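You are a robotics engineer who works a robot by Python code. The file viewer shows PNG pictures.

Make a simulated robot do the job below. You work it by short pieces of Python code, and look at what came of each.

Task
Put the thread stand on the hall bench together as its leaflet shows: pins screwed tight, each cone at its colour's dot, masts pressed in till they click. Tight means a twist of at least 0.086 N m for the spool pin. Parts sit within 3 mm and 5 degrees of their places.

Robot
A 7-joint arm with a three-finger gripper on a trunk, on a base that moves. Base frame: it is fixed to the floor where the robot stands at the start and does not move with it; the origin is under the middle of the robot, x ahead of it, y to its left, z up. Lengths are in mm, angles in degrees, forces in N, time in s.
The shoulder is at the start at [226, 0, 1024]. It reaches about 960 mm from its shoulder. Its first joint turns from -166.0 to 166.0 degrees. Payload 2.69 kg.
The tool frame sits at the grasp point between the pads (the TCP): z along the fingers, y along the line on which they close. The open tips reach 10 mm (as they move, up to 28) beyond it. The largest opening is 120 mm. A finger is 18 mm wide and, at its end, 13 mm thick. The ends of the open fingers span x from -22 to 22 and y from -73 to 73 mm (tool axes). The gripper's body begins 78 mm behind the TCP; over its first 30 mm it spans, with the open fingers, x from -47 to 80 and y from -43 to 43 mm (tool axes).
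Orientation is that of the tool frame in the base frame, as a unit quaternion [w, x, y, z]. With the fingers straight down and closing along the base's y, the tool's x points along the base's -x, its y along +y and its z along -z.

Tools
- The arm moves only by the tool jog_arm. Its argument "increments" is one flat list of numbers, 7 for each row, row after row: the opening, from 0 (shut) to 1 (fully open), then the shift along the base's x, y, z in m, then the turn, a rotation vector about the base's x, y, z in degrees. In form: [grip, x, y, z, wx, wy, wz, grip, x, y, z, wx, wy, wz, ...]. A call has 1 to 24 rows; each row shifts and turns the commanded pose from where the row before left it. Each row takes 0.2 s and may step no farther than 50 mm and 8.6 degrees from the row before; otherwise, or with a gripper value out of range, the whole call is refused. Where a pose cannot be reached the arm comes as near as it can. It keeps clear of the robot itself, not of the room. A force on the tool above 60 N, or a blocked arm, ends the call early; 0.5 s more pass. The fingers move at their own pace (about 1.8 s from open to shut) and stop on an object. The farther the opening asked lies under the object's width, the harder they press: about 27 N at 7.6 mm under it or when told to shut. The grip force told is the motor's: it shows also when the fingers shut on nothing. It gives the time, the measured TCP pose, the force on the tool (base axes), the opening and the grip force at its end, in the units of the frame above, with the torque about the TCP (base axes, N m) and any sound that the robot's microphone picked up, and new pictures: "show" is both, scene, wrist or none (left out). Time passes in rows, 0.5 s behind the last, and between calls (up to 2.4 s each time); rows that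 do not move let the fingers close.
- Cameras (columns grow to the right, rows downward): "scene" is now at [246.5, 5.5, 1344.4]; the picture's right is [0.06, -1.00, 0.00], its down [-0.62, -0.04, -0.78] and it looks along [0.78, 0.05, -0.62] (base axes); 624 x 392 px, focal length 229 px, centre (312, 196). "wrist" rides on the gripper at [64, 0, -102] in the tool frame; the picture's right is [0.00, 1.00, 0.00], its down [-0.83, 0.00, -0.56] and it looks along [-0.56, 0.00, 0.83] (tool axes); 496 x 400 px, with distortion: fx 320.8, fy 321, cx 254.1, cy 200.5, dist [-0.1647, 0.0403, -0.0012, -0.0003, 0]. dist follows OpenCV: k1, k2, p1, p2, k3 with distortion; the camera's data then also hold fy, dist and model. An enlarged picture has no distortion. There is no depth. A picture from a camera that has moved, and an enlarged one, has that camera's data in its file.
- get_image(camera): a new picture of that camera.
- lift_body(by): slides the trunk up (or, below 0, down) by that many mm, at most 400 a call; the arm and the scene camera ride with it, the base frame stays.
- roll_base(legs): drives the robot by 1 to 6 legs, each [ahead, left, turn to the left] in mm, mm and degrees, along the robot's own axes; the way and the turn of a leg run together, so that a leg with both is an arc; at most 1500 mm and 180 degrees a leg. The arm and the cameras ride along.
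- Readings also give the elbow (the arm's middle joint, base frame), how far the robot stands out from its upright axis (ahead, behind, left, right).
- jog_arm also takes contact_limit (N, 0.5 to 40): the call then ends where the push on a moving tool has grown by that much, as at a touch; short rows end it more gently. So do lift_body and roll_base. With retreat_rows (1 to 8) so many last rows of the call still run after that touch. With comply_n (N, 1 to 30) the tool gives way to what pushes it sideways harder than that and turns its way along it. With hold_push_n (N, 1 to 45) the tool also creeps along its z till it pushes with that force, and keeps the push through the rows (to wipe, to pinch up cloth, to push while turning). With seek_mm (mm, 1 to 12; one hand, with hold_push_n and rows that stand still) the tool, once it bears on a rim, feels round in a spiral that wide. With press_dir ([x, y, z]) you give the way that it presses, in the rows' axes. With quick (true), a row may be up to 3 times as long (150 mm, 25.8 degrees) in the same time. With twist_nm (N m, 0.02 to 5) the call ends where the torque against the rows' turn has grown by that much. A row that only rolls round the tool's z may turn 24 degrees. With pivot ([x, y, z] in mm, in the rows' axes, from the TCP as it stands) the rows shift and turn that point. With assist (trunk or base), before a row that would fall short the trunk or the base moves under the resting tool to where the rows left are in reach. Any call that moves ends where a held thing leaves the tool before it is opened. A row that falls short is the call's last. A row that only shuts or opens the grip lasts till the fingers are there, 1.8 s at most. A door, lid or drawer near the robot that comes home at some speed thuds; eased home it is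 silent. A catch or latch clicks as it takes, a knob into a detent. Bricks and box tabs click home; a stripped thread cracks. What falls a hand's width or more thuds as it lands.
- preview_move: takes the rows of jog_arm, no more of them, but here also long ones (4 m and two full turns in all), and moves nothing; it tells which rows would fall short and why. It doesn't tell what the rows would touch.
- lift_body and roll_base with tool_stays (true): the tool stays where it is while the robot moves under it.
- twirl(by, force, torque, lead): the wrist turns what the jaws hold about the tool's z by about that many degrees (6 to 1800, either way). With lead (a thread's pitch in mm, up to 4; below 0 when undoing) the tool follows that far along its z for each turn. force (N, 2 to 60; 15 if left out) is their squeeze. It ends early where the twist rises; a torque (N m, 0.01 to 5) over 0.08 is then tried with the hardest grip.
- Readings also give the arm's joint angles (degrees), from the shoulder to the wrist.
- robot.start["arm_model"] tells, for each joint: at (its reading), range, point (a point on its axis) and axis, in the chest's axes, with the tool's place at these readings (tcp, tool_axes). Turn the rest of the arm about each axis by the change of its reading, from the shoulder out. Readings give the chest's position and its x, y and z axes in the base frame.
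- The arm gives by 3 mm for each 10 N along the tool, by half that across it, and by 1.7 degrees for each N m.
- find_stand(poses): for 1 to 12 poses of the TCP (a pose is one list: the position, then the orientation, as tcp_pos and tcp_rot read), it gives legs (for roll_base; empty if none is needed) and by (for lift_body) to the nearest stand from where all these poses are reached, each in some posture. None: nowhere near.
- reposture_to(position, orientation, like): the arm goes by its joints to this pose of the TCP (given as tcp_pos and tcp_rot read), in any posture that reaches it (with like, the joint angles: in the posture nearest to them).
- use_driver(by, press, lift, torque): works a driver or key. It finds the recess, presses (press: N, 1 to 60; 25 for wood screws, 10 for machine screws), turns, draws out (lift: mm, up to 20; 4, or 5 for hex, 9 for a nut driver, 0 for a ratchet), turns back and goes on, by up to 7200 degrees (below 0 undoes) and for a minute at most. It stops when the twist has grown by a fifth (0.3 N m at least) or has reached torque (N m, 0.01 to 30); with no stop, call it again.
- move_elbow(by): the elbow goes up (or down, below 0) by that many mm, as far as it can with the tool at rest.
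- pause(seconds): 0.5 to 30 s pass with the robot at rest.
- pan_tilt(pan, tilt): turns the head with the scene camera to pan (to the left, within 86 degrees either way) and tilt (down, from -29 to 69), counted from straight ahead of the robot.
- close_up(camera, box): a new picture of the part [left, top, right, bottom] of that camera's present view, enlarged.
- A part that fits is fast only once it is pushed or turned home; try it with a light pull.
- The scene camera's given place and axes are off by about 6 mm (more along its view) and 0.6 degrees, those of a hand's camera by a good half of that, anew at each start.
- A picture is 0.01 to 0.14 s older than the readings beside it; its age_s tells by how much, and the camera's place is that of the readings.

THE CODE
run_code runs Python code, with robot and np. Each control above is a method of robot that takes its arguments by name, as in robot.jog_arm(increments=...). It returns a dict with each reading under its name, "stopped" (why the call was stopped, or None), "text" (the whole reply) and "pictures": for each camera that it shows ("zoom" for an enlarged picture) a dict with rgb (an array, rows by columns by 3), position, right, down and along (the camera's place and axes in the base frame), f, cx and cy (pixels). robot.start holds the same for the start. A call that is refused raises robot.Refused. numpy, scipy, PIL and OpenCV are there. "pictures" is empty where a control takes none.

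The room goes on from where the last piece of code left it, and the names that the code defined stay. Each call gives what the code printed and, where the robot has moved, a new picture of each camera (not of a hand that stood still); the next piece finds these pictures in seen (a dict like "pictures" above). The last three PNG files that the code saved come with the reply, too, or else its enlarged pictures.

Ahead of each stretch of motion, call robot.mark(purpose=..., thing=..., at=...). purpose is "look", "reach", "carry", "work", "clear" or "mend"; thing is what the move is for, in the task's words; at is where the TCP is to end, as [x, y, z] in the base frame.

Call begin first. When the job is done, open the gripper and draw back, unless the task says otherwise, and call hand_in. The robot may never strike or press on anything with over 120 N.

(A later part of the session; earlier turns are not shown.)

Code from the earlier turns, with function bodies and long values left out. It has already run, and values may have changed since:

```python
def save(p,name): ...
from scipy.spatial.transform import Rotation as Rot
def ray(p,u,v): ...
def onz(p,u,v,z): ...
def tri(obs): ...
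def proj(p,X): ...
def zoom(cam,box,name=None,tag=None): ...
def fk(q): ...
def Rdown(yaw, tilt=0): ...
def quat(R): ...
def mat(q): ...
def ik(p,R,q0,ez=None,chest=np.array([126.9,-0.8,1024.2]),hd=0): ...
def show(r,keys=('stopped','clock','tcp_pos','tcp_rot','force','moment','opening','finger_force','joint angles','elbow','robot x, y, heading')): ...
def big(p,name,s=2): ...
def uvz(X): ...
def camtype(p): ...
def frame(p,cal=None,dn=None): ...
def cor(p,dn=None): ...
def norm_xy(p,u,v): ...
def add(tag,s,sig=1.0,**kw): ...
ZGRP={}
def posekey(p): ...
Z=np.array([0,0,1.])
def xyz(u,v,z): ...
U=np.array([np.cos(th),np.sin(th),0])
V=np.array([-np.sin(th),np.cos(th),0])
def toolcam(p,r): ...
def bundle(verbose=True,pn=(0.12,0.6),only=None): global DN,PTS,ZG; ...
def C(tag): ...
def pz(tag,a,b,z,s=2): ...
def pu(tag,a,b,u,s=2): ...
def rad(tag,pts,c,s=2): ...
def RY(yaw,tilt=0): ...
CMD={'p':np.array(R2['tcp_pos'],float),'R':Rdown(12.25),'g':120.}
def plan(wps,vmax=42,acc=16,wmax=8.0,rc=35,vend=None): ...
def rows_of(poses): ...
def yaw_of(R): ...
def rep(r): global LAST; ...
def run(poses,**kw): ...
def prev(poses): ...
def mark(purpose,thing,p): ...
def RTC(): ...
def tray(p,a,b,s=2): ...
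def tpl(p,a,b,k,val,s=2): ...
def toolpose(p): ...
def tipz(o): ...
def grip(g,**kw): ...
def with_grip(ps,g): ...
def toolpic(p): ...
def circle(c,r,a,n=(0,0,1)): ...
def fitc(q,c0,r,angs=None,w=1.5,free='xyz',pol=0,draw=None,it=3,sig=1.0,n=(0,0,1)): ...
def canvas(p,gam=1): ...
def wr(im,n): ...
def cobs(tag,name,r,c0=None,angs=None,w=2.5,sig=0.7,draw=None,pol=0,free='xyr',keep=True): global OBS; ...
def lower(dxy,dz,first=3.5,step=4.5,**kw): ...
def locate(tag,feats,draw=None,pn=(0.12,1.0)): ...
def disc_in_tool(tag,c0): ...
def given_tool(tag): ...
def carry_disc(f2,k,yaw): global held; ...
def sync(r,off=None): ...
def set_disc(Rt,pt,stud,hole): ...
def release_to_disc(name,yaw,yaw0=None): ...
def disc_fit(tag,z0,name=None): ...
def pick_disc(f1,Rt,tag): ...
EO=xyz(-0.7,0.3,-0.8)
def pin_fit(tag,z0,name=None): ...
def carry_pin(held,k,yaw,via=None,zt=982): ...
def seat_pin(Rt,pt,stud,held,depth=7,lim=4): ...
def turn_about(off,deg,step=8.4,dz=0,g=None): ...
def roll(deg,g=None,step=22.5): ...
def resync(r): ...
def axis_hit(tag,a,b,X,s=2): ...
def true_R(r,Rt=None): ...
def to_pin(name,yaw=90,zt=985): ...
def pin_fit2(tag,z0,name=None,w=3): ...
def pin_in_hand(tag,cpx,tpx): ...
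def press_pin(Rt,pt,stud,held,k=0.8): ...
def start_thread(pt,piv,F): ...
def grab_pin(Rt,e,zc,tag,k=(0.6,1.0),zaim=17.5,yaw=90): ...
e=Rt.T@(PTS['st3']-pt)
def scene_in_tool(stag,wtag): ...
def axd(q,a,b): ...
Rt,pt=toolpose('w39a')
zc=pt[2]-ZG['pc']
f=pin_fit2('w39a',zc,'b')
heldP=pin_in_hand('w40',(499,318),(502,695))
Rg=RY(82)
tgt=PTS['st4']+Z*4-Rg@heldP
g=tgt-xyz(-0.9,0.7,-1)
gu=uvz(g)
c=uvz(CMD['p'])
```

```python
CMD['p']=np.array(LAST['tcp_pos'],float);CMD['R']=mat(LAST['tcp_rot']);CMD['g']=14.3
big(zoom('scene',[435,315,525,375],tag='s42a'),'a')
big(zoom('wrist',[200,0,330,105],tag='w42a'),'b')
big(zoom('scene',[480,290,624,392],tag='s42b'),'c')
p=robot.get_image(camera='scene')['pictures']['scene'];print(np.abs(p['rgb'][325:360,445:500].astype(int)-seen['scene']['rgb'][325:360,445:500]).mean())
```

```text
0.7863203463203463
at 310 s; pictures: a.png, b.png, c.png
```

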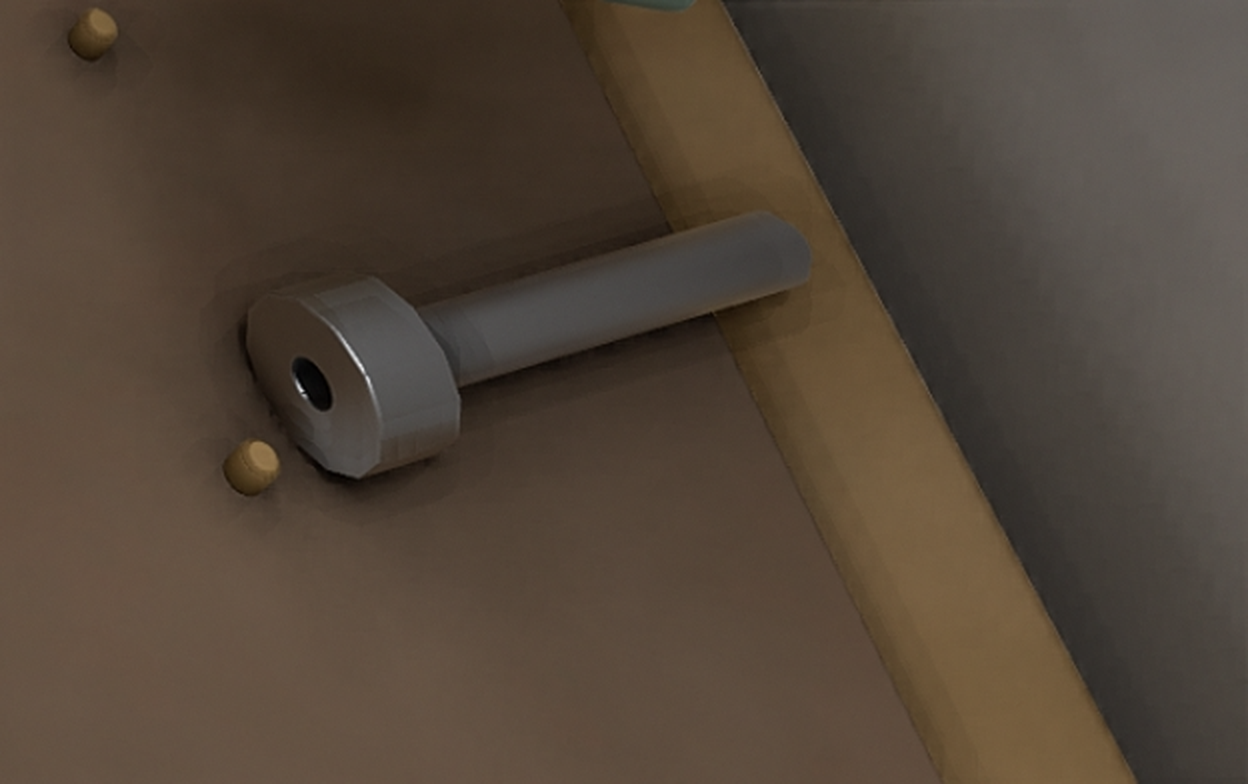

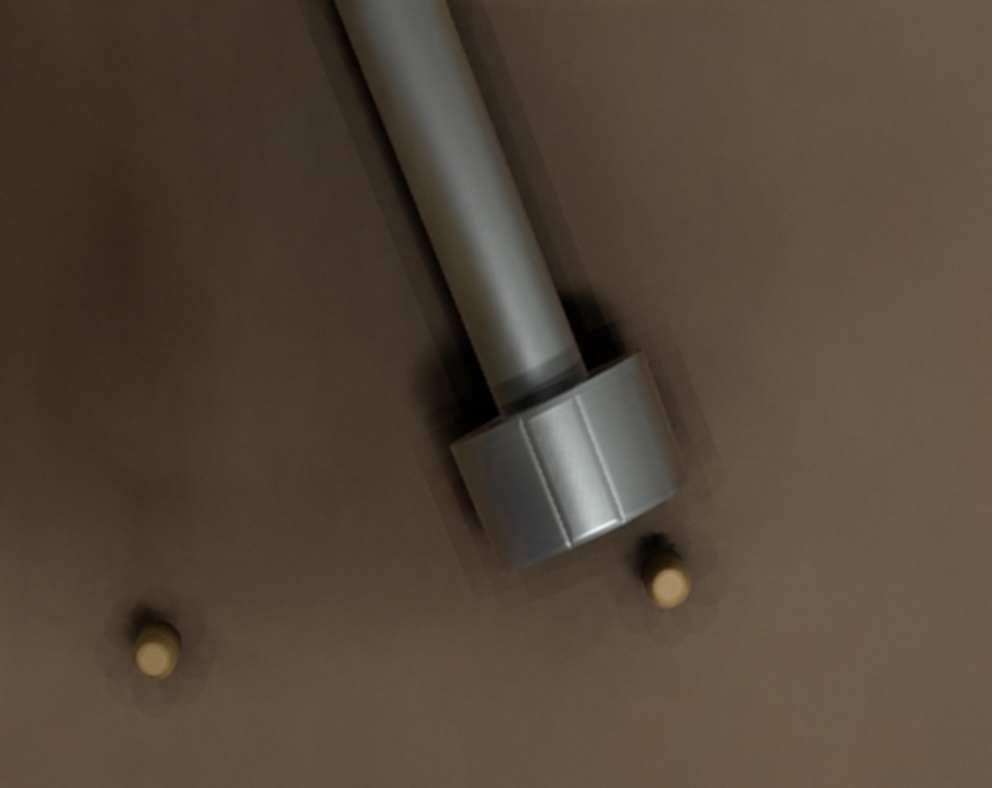

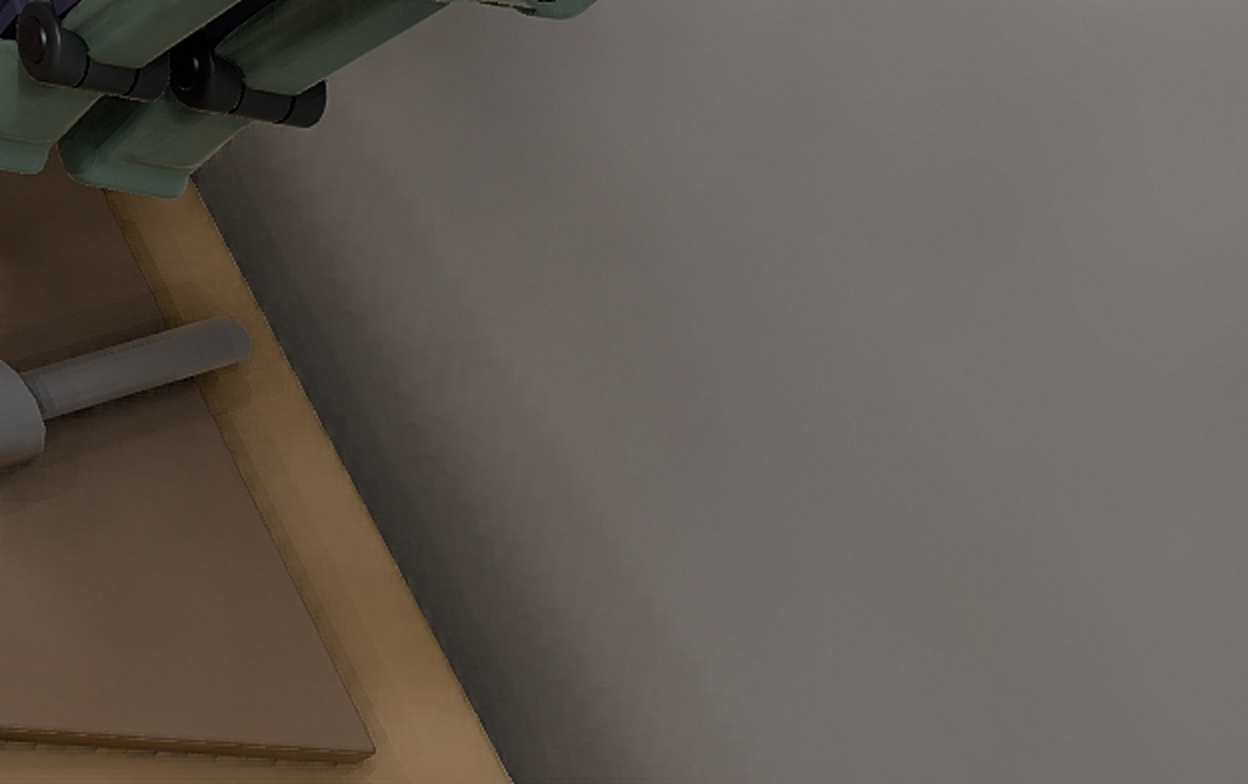

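```python
add('w42a',2,1,pgBR=(154,659),pgFR=(668,588));add('s42a',2,1,pgBR=(98,20),pgFR=(263,456));ZGRP.update(pgBR='pg',pgFR='pg')
add('s42b',2,1,matFR=(376,750))
bundle(only=['pgBR','pgFR','pinBRc','pinFRc','matFR','casing','casing2','hB','hC','hA','hD','mLh','mLt','mRt','mLs','mRs','st4','cR','cG','cB','cY'])
def plane_of(tag,a,b):
    o,d1=ray(C(tag),a[0]/2,a[1]/2);_,d2=ray(C(tag),b[0]/2,b[1]/2);n=np.cross(d1,d2);n/=np.linalg.norm(n);return o,n
o1,n1=plane_of('s42a',(452,342),(740,262));o2,n2=plane_of('w42a',(543,394),(391,0))
ax=np.cross(n1,n2);ax/=np.linalg.norm(ax);ax*=np.sign(-ax@V)
B0,e=tri([(C('s42a'),311/2,384/2),(C('w42a'),599/2,529/2)]);print('bottom',uvz(B0),e,'axis',uvz(ax),'slope',np.degrees(np.arcsin(ax[2])),'dir',np.degrees(np.arctan2(ax@V,ax@U)))
print('off planes',(B0-o1)@n1,(B0-o2)@n2)
# wall: room corner line seen in two scene stands
oa,na=plane_of('s0b',(652,0),(541,475));ob,nb=plane_of('s5a',(1066,0),(882,466))
for z_ in (850,1000,1100):
    A_=np.array([na[:2],nb[:2]]);b_=np.array([na@oa-na[2]*z_,nb@ob-nb[2]*z_]);print('corner',uvz(np.r_[np.linalg.solve(A_,b_),z_]))
print('bench back right corner',pz('s5a',836,411,ZG['bench']),'bench edge',pz('s42b',512,782,ZG['bench']))
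```

```text
cal {'scene': array([-0.07 , -0.126, -0.019, -6.459,  9.576, 18.775]), 'wrist': array([ 0.043,  0.166, -0.095, -0.442, -1.655, -6.394])} sd [0.082 0.1   0.082 1.161 1.284 1.116 0.088 0.084 0.092 0.452 0.76  1.055]
groups {'bar': 849.6, 'bench': 816.9, 'boss': 866.8, 'cone': 936.1, 'disc': 844.4, 'hold': 870.0, 'pc': 841.7, 'peg': 848.2, 'pg': 835.2, 'pin': 917.5, 'plate': 843.9, 'sh1': 28.7, 'sh2': 186.6, 'sh3': 362.7, 'sock': 867.7, 'stud': 857.4} rms 0.37168053268970175
cB       uvz [ 895.8 -447.1  936.1] sd [0.7 0.5 1.3]
cG       uvz [ 979.7 -459.   936.1] sd [0.8 0.5 1.3]
cR       uvz [1064.6 -506.7  936.1] sd [1.  0.6 1.3]
cY       uvz [ 884.6 -525.2  936.1] sd [0.7 0.6 1.3]
casing   uvz [ 627.6 -643.7    0.1] sd [1.7 1.9 0.5]
casing2  uvz [ 658.3 -642.1   -0. ] sd [1.8 1.8 0.5]
hA       uvz [ 997.5 -394.8  870. ] sd [0.7 0.5 1.4]
hB       uvz [1181.4 -494.9  870. ] sd [1.1 0.7 1.4]
hC       uvz [ 992.9 -557.3  870. ] sd [0.9 0.7 1.4]
hD       uvz [1069.7  -73.8  870. ] sd [1.  0.8 1.4]
mLh      uvz [1148.  -457.2  858.7] sd [3.4 0.9 2.6]
mLs      uvz [1147.  -456.8 1010. ] sd [4.2 1.  2.3]
mLt      uvz [1147.3 -456.6 1037.6] sd [4.4 1.  2.2]
mRs      uvz [1147.4 -526.8 1009.5] sd [4.7 1.4 2.4]
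mRt      uvz [1146.8 -526.1 1037.7] sd [5.  1.5 2.4]
matFR    uvz [ 699.8 -576.1  827.3] sd [0.8 0.7 1.6]
pgBR     uvz [ 809.2 -496.6  835.2] sd [0.8 0.8 2. ]
pgFR     uvz [ 749.3 -496.6  835.2] sd [0.7 0.8 2. ]
pinBRc   uvz [ 809.2 -497.   841.7] sd [0.7 0.6 1.4]
pinFRc   uvz [ 749.2 -497.   841.7] sd [0.7 0.6 1.4]
st4      uvz [1115.9 -396.3  857.3] sd [0.6 0.5 1.3]
bottom [ 756.957 -504.867  840.46 ] [0.039851776297019255, 0.03985177629701466] axis [ 0.288 -0.949 -0.125] slope -7.2043652799375035 dir -73.1398822482051
off planes 0.26877482344569914 0.4305609277412437
corner [1192.986 -589.888  850.   ]
corner [1213.873 -601.38  1000.   ]
corner [1227.797 -609.041 1100.   ]
bench back right corner [1277.049 -608.058  816.893] bench edge [ 698.13  -609.659  816.893]
at 310 s; pictures: none, as the robot has not moved
```

```python
EO=xyz(-0.6,0.3,-0.9)
CMD['p']=np.array(LAST['tcp_pos'],float)
G1=B0+ax*41;gu=uvz(G1-EO);print(gu)
ps=plan([(xyz(gu[0],gu[1],930),RY(106.9),28),(xyz(gu[0],gu[1],886),None,None)],rc=20,acc=12);prev(ps)
mark('mend','spool pin',ps[-1][0])
r=run(ps)
big(zoom('wrist',[150,50,358,250],tag='w43a'),'a');big(zoom('scene',[430,270,580,375],tag='s43a'),'b')
```

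```text
[ 769.354 -544.094  836.218]
preview: 8 rows; every row is in reach
t 312.1 stop: None | uvz [ 768.9 -545.   886.2] cmd [ 769.4 -544.1  886. ] yaw 106.8 dR [-0.2 -0.  -0.1] | F [-0.1  0.2  0.1] M [0.   0.   0.01] open 27.6 ff 0.1 
   q [-15.0, 106.8, 80.9, 129.2, 71.4, 86.2, -42.1] elbow [ 895. -206. 1135.]
   >> joints allow a turn about the tool's z of: [220.0, -130.0]
at 312 s; pictures: scene, wrist, a.png, b.png
```

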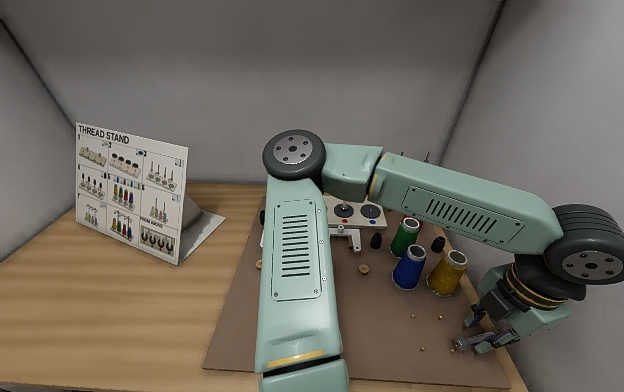

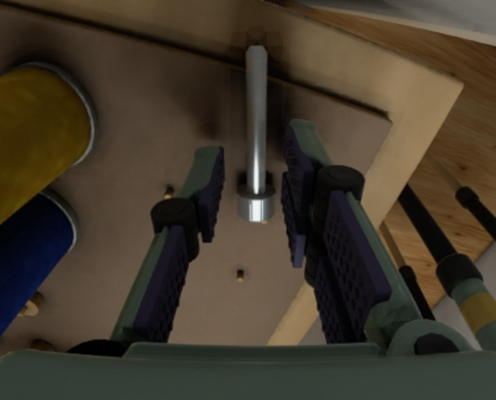

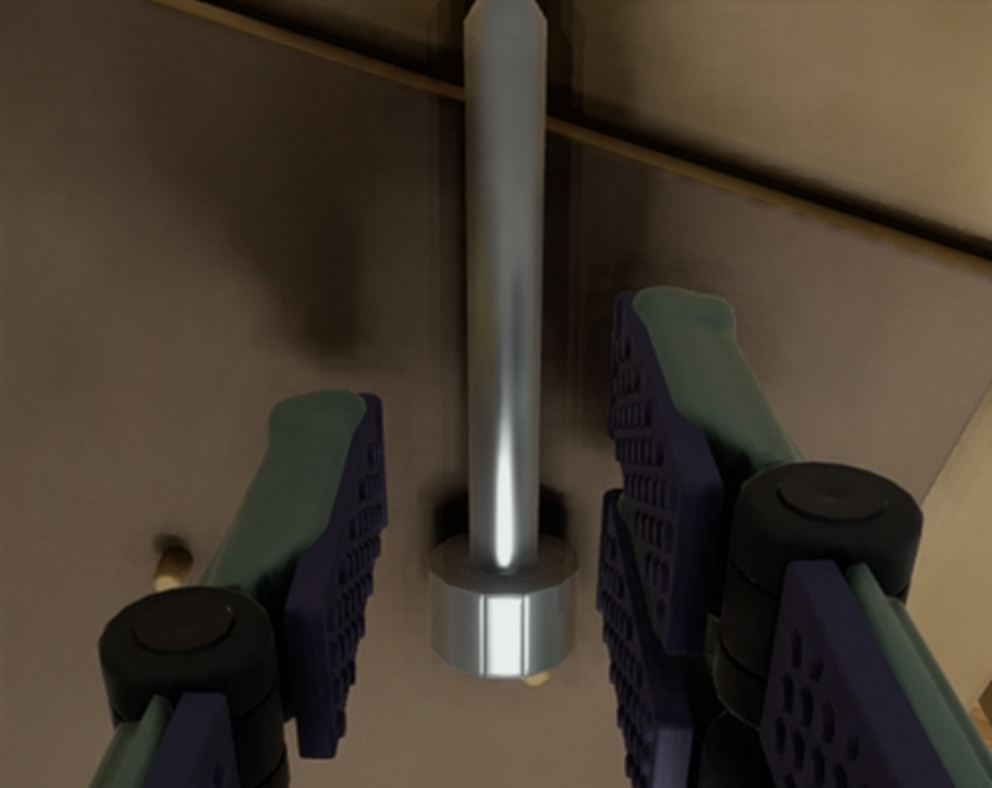

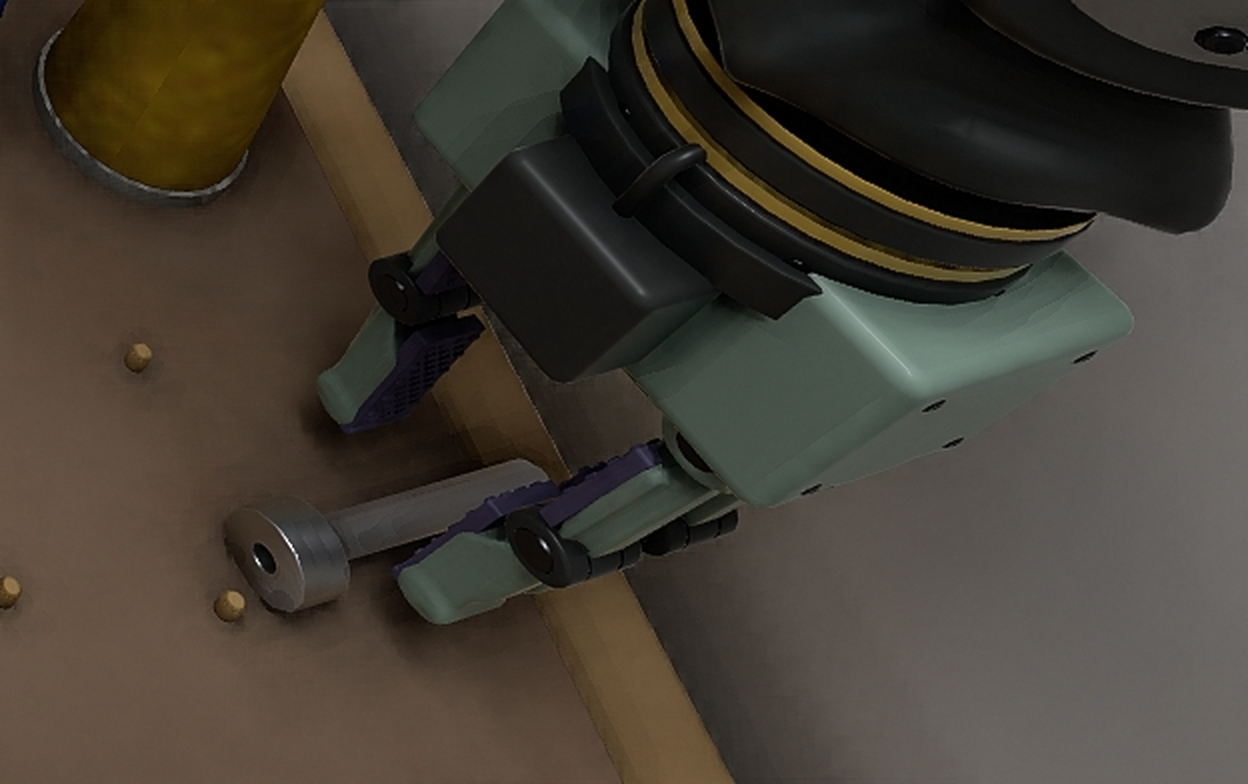

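```python
Rt,pt=toolpose('w43a');print(uvz(pt-CMD['p']))
e=tpl('w43a',504,570,2,pt[2]-838.7);e2=tpl('w43a',506,100,2,pt[2]-832.3);print(e,e2)
d=Rt@np.array([0,e[1]*0.8,0]);d[2]=0
goal=CMD['p']+d-Z*(pt[2]-857.3)
mark('mend','spool pin',goal)
r=run(plan([(goal,None,24)],vmax=5,acc=5),contact_limit=3)
r=run(grip(1))
big(zoom('wrist',[150,50,358,270],tag='w44a'),'a');big(zoom('scene',[430,290,550,375],tag='s44a'),'b')
```

```text
[0.015 1.942 0.494]
[-27.985   1.631  47.794] [37.753  1.489 54.194]
t 314.2 stop: stopped in row 7: the force on the tool changed by as much as was asked; the commanded pose now lies on the row's line, as far along as the tool got | uvz [ 767.9 -544.   857.8] cmd [ 768.1 -544.5  856.8] yaw 106.9 dR [ 0.  0. -0.] | F [ 0.2  0.4 -0.2] M [ 0.034  0.013 -0.02 ] open 22.5 ff 0.1 
   q [-14.4, 105.4, 84.9, 130.4, 75.0, 83.9, -43.3] elbow [ 899. -207. 1124.]
   >> joints allow a turn about the tool's z of: [220.0, -130.0] | stopped in row 7: the force on the tool changed by as much as was asked; the commanded pose now lies on the row's line, as far along as the tool got
t 314.9 stop: None | uvz [ 767.9 -543.9  857.7] cmd [ 768.9 -543.7  858.6] yaw 107.0 dR [0.  0.  0.1] | F [ 0.  -1.3 -0.1] M [-0.029  0.007  0.01 ] open 9.5 ff 26.8 
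   q [-14.4, 105.3, 84.9, 130.4, 75.0, 83.9, -43.3] elbow [ 899. -207. 1124.]
   >> mean force: [0.25, 0.33, -0.06] | joints allow a turn about the tool's z of: [220.0, -130.0]
at 315 s; pictures: scene, wrist, a.png, b.png
```

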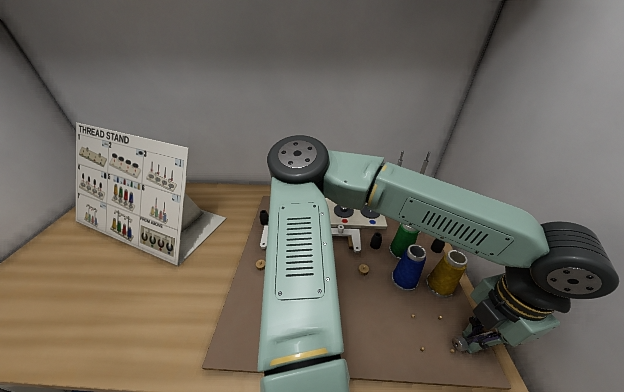

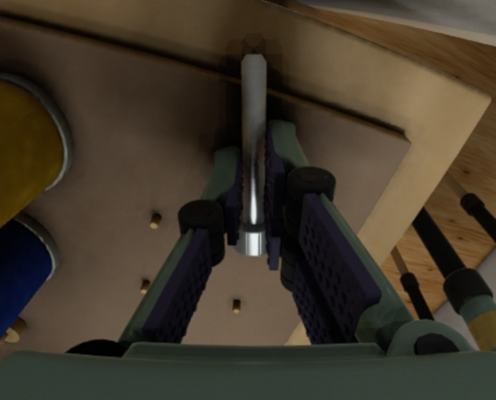

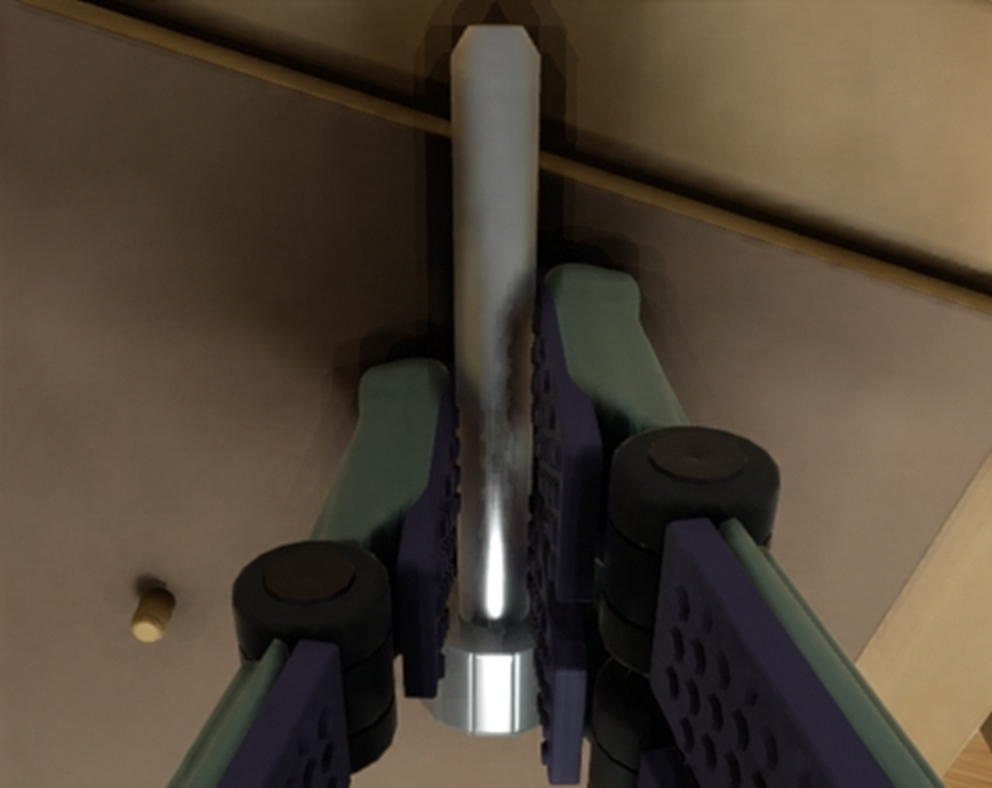

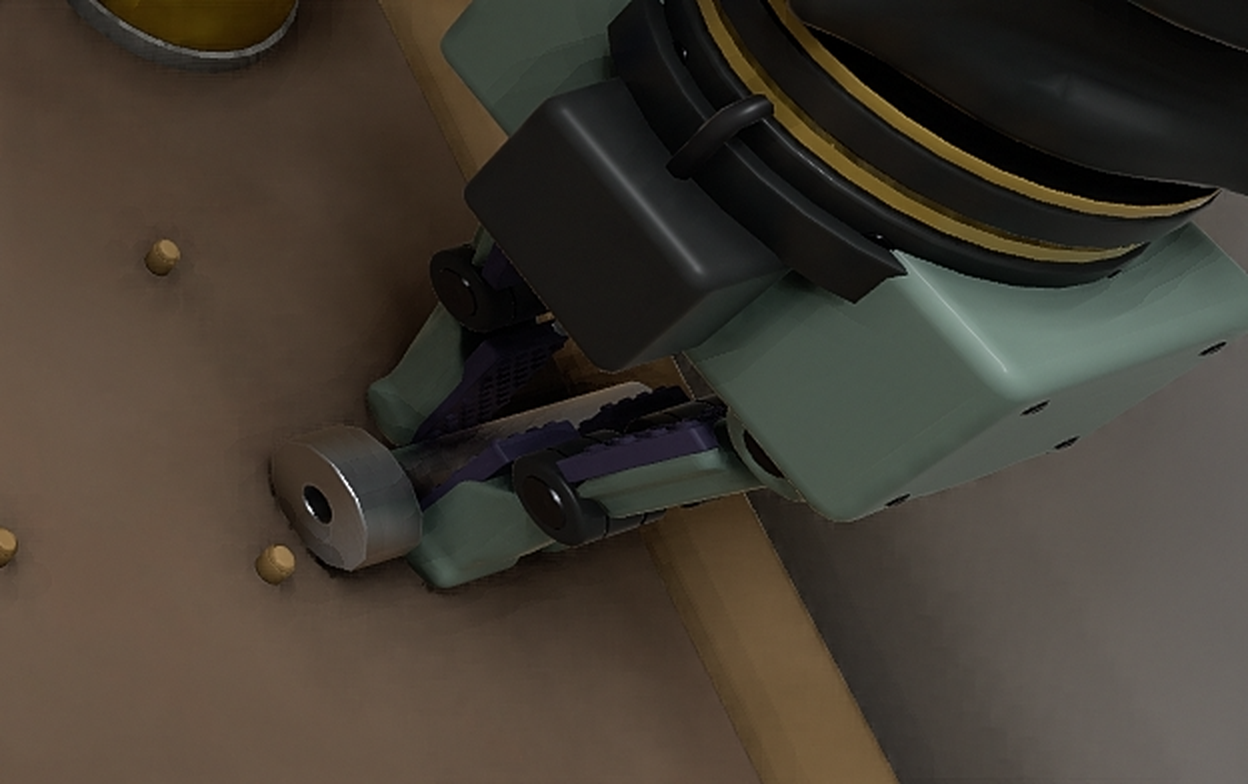

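```python
c=uvz(CMD['p'])
ps=plan([(xyz(c[0],c[1],892),None,None),(xyz(795,-410,895),RY(128),None),(xyz(840,-325,888),RY(155,2),None),(xyz(840,-325,866),None,None)],rc=[15,40,12],acc=9,vmax=32);prev(ps)
print('lean check',uvz(RY(155,2)[:,2]),uvz(RY(155,2)[:,0]))
```

```text
preview: 13 rows; every row is in reach
lean check [-0.032  0.015 -0.999] [ 0.906 -0.422 -0.035]
at 315 s; pictures: scene, wrist
```

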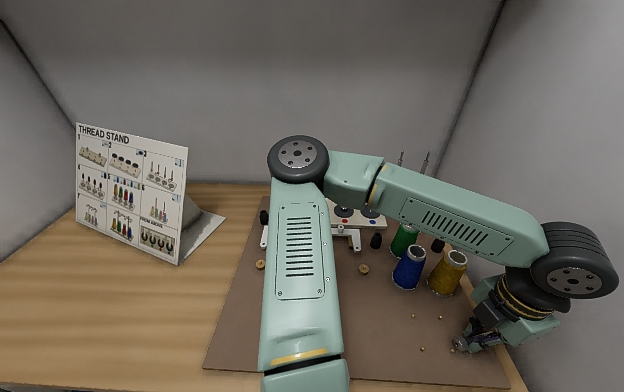

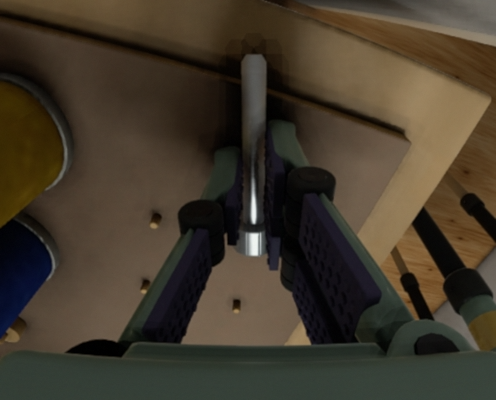

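```python
ps=plan([(xyz(c[0],c[1],892),None,None),(xyz(795,-410,895),RY(128),None),(xyz(840,-325,888),RY(155,-2),None),(xyz(840,-325,866),None,None)],rc=[15,40,12],acc=9,vmax=32);prev(ps)
mark('mend','spool pin',xyz(840,-325,858))
r=run(ps)
assert not r['stopped']
r=run(plan([(xyz(840,-325,855),None,None)],vmax=3,acc=4),contact_limit=2.5)
big(zoom('wrist',[150,30,358,270],tag='w45a'),'a');big(zoom('scene',[300,250,420,340],tag='s45a'),'b')
```

```text
preview: 13 rows; every row is in reach
t 317.8 stop: None | uvz [ 839.8 -325.4  865.3] cmd [ 840. -325.  866.] yaw 155.1 dR [-0.1 -0.4  0.1] | F [ 0.7 -0.2  0.2] M [-0.01   0.002  0.02 ] open 9.5 ff 26.8 
   q [-61.2, 103.0, 78.1, 142.7, 74.7, 85.5, -58.0] elbow [ 754.   31. 1111.]
   >> joints allow a turn about the tool's z of: [230.0, -120.0]
t 319.3 stop: stopped in row 5: the force on the tool changed by as much as was asked; the commanded pose now lies on the row's line, as far along as the tool got | uvz [ 839.1 -326.   860.1] cmd [ 840. -325.  855.] yaw 155.0 dR [-0.  -0.3 -0. ] | F [-0.6 -0.7  0.6] M [0.002 0.01  0.01 ] open 9.5 ff 26.8 
   q [-61.1, 102.7, 79.2, 143.0, 75.8, 84.9, -58.2] elbow [ 753.   31. 1110.]
   >> joints allow a turn about the tool's z of: [230.0, -120.0] | stopped in row 5: the force on the tool changed by as much as was asked; the commanded pose now lies on the row's line, as far along as the tool got
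at 319 s; pictures: scene, wrist, a.png, b.png
```

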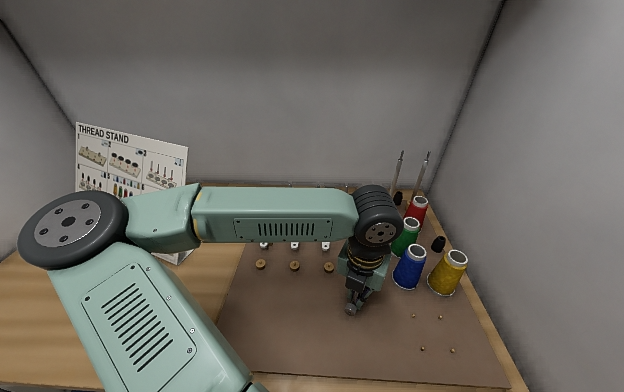

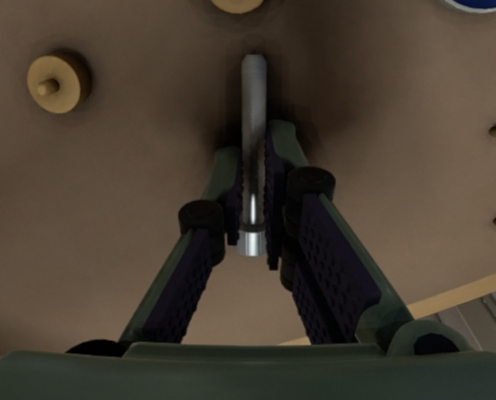

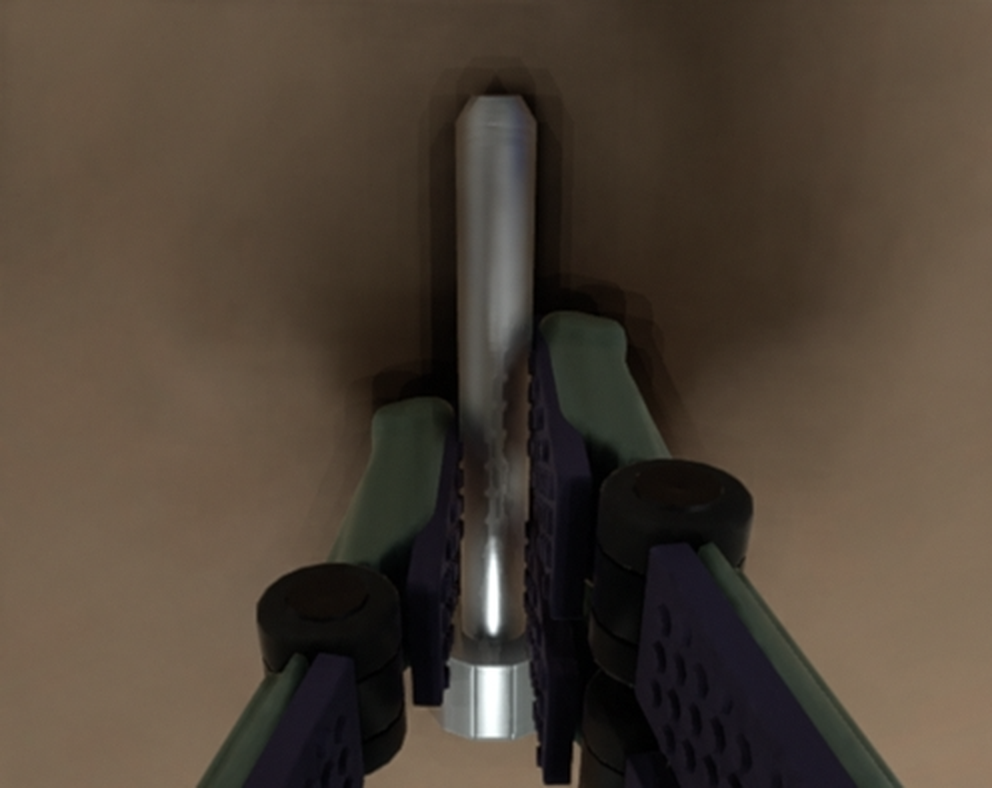

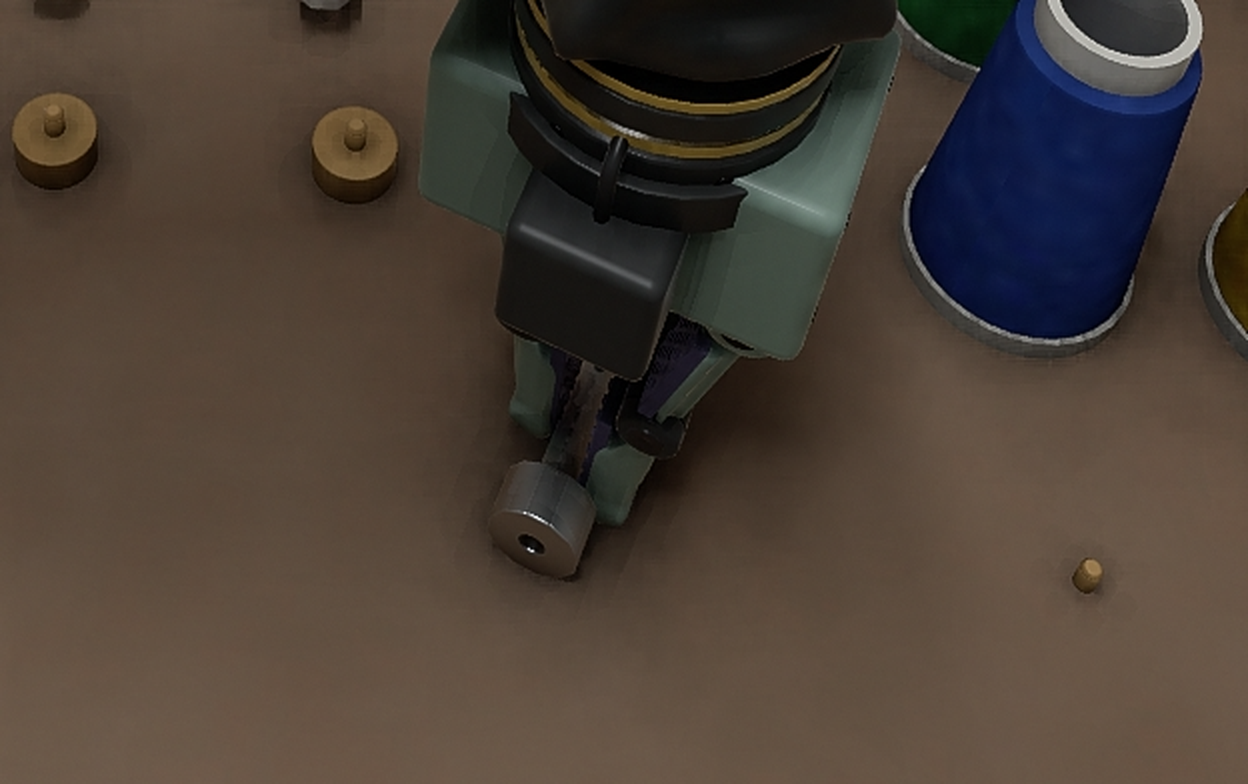

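```python
c0=CMD['p'].copy();dirv=RY(155)[:,0]
mark('mend','spool pin',c0+dirv*25)
r=run(grip(22))
g=c0+dirv*25
r=run(plan([(np.r_[(c0+dirv*12)[:2],865],RY(155,1),None),(np.r_[g[:2],863.5],RY(155,4),None)],acc=10,rc=8))
big(zoom('wrist',[150,60,358,300],tag='w46a'),'a');big(zoom('scene',[300,250,420,340],tag='s46a'),'b')
```

```text
t 319.8 stop: None | uvz [ 839.  -325.9  860.1] cmd [ 840.1 -325.7  860.9] yaw 155.0 dR [-0.2 -0.4 -0. ] | F [ 0.4 -0.3  0.4] M [ 0.014  0.017 -0.03 ] open 22.2 ff 0.0 
   q [-61.1, 102.7, 79.2, 143.0, 75.8, 85.0, -58.2] elbow [ 753.   31. 1110.]
   >> mean force: [-0.23, -0.05, 0.07] | joints allow a turn about the tool's z of: [230.0, -120.0]
t 320.9 stop: None | uvz [ 861.6 -335.1  862.1] cmd [ 862.8 -336.3  863.5] yaw 154.9 dR [-0.2 -0.3 -0. ] | F [ 0.   0.  -0.4] M [-0.022 -0.005  0.   ] open 22.2 ff 0.1 
   q [-55.2, 103.7, 81.8, 134.7, 71.4, 88.1, -55.3] elbow [ 785.    9. 1115.]
   >> joints allow a turn about the tool's z of: [230.0, -120.0]
at 321 s; pictures: scene, wrist, a.png, b.png
```

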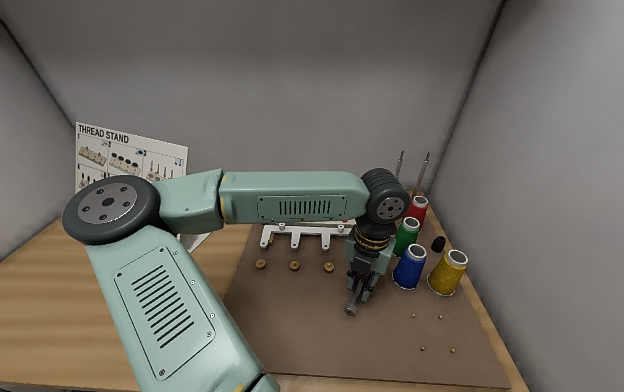

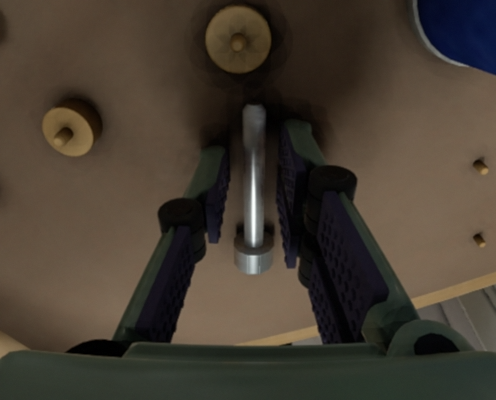

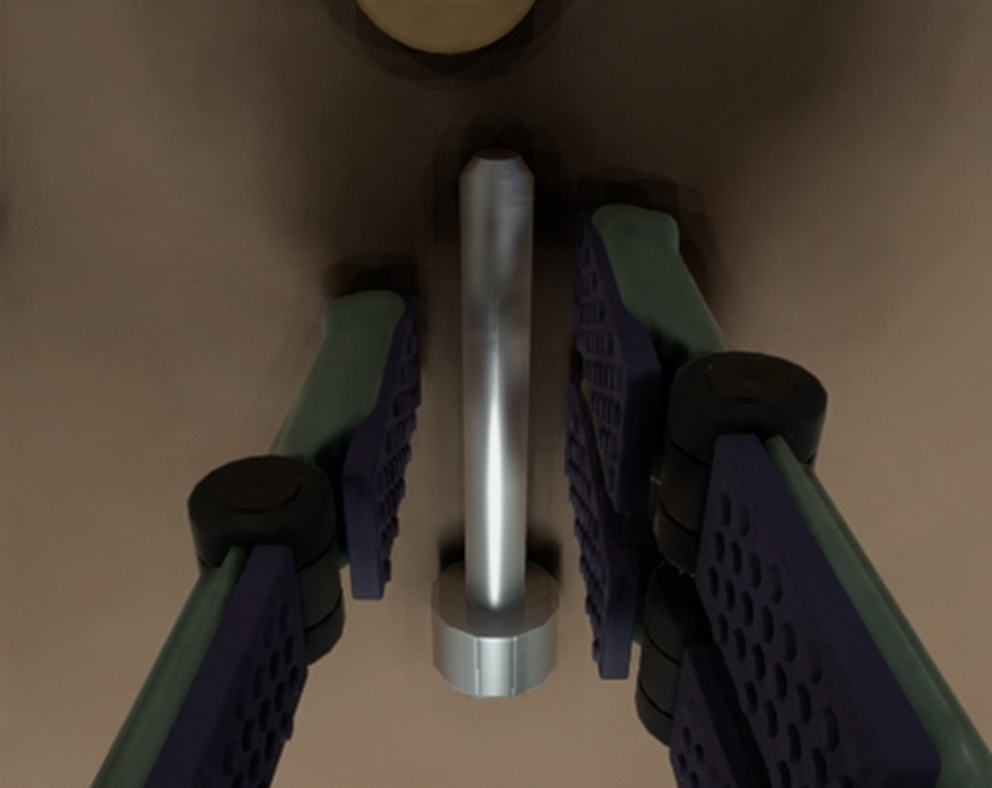

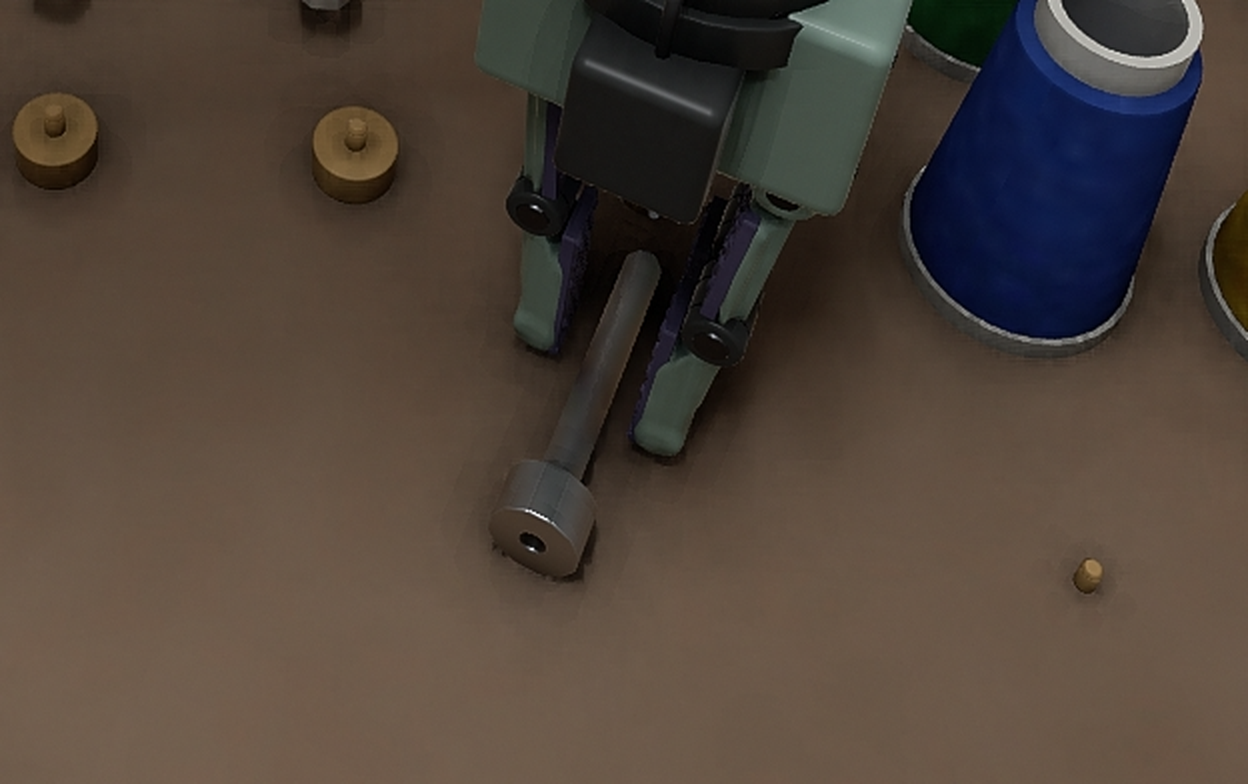

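```python
Rt,pt=toolpose('w46a');print(uvz(pt),uvz(pt-CMD['p']))
tipP=onz(C('w46a'),497/2,156/2,832.0);print('tip in tool',Rt.T@(tipP-pt))
mark('mend','spool pin',CMD['p']-Z*4.5)
p0=CMD['p'].copy()
r=run([(p0-Z*1.5,CMD['R'],16),(p0-Z*3.3,CMD['R'],16),(p0-Z*4.5,CMD['R'],16)])
assert r['force'][2]<6
r=run(grip(1))
big(zoom('wrist',[150,80,358,300],tag='w47a'),'a');big(zoom('scene',[320,260,410,325],tag='s47a'),'b')
```

```text
[ 859.993 -334.613  862.014] [-2.788  1.638 -1.486]
tip in tool [29.384  0.354 28.095]
t 321.8 stop: None | uvz [ 862.  -335.8  858.2] cmd [ 862.8 -336.3  859. ] yaw 154.9 dR [-0.2 -0.3 -0. ] | F [-0.6  1.1  1.8] M [ 0.015 -0.024  0.02 ] open 15.3 ff 0.1 
   q [-55.0, 103.4, 82.5, 134.7, 72.0, 87.8, -55.4] elbow [ 784.    7. 1111.]
   >> joints allow a turn about the tool's z of: [230.0, -120.0]
t 322.5 stop: None | uvz [ 861.8 -336.3  857.7] cmd [ 862.8 -336.3  859. ] yaw 154.9 dR [-0.2 -0.3 -0. ] | F [-0.7 -0.4  2.5] M [-0.115  0.036  0.   ] open 9.3 ff 26.4 
   q [-55.0, 103.4, 82.5, 134.8, 72.0, 87.7, -55.4] elbow [ 784.    7. 1111.]
   >> mean force: [-0.72, -0.35, 1.89] | joints allow a turn about the tool's z of: [230.0, -120.0]
at 323 s; pictures: scene, wrist, a.png, b.png
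```

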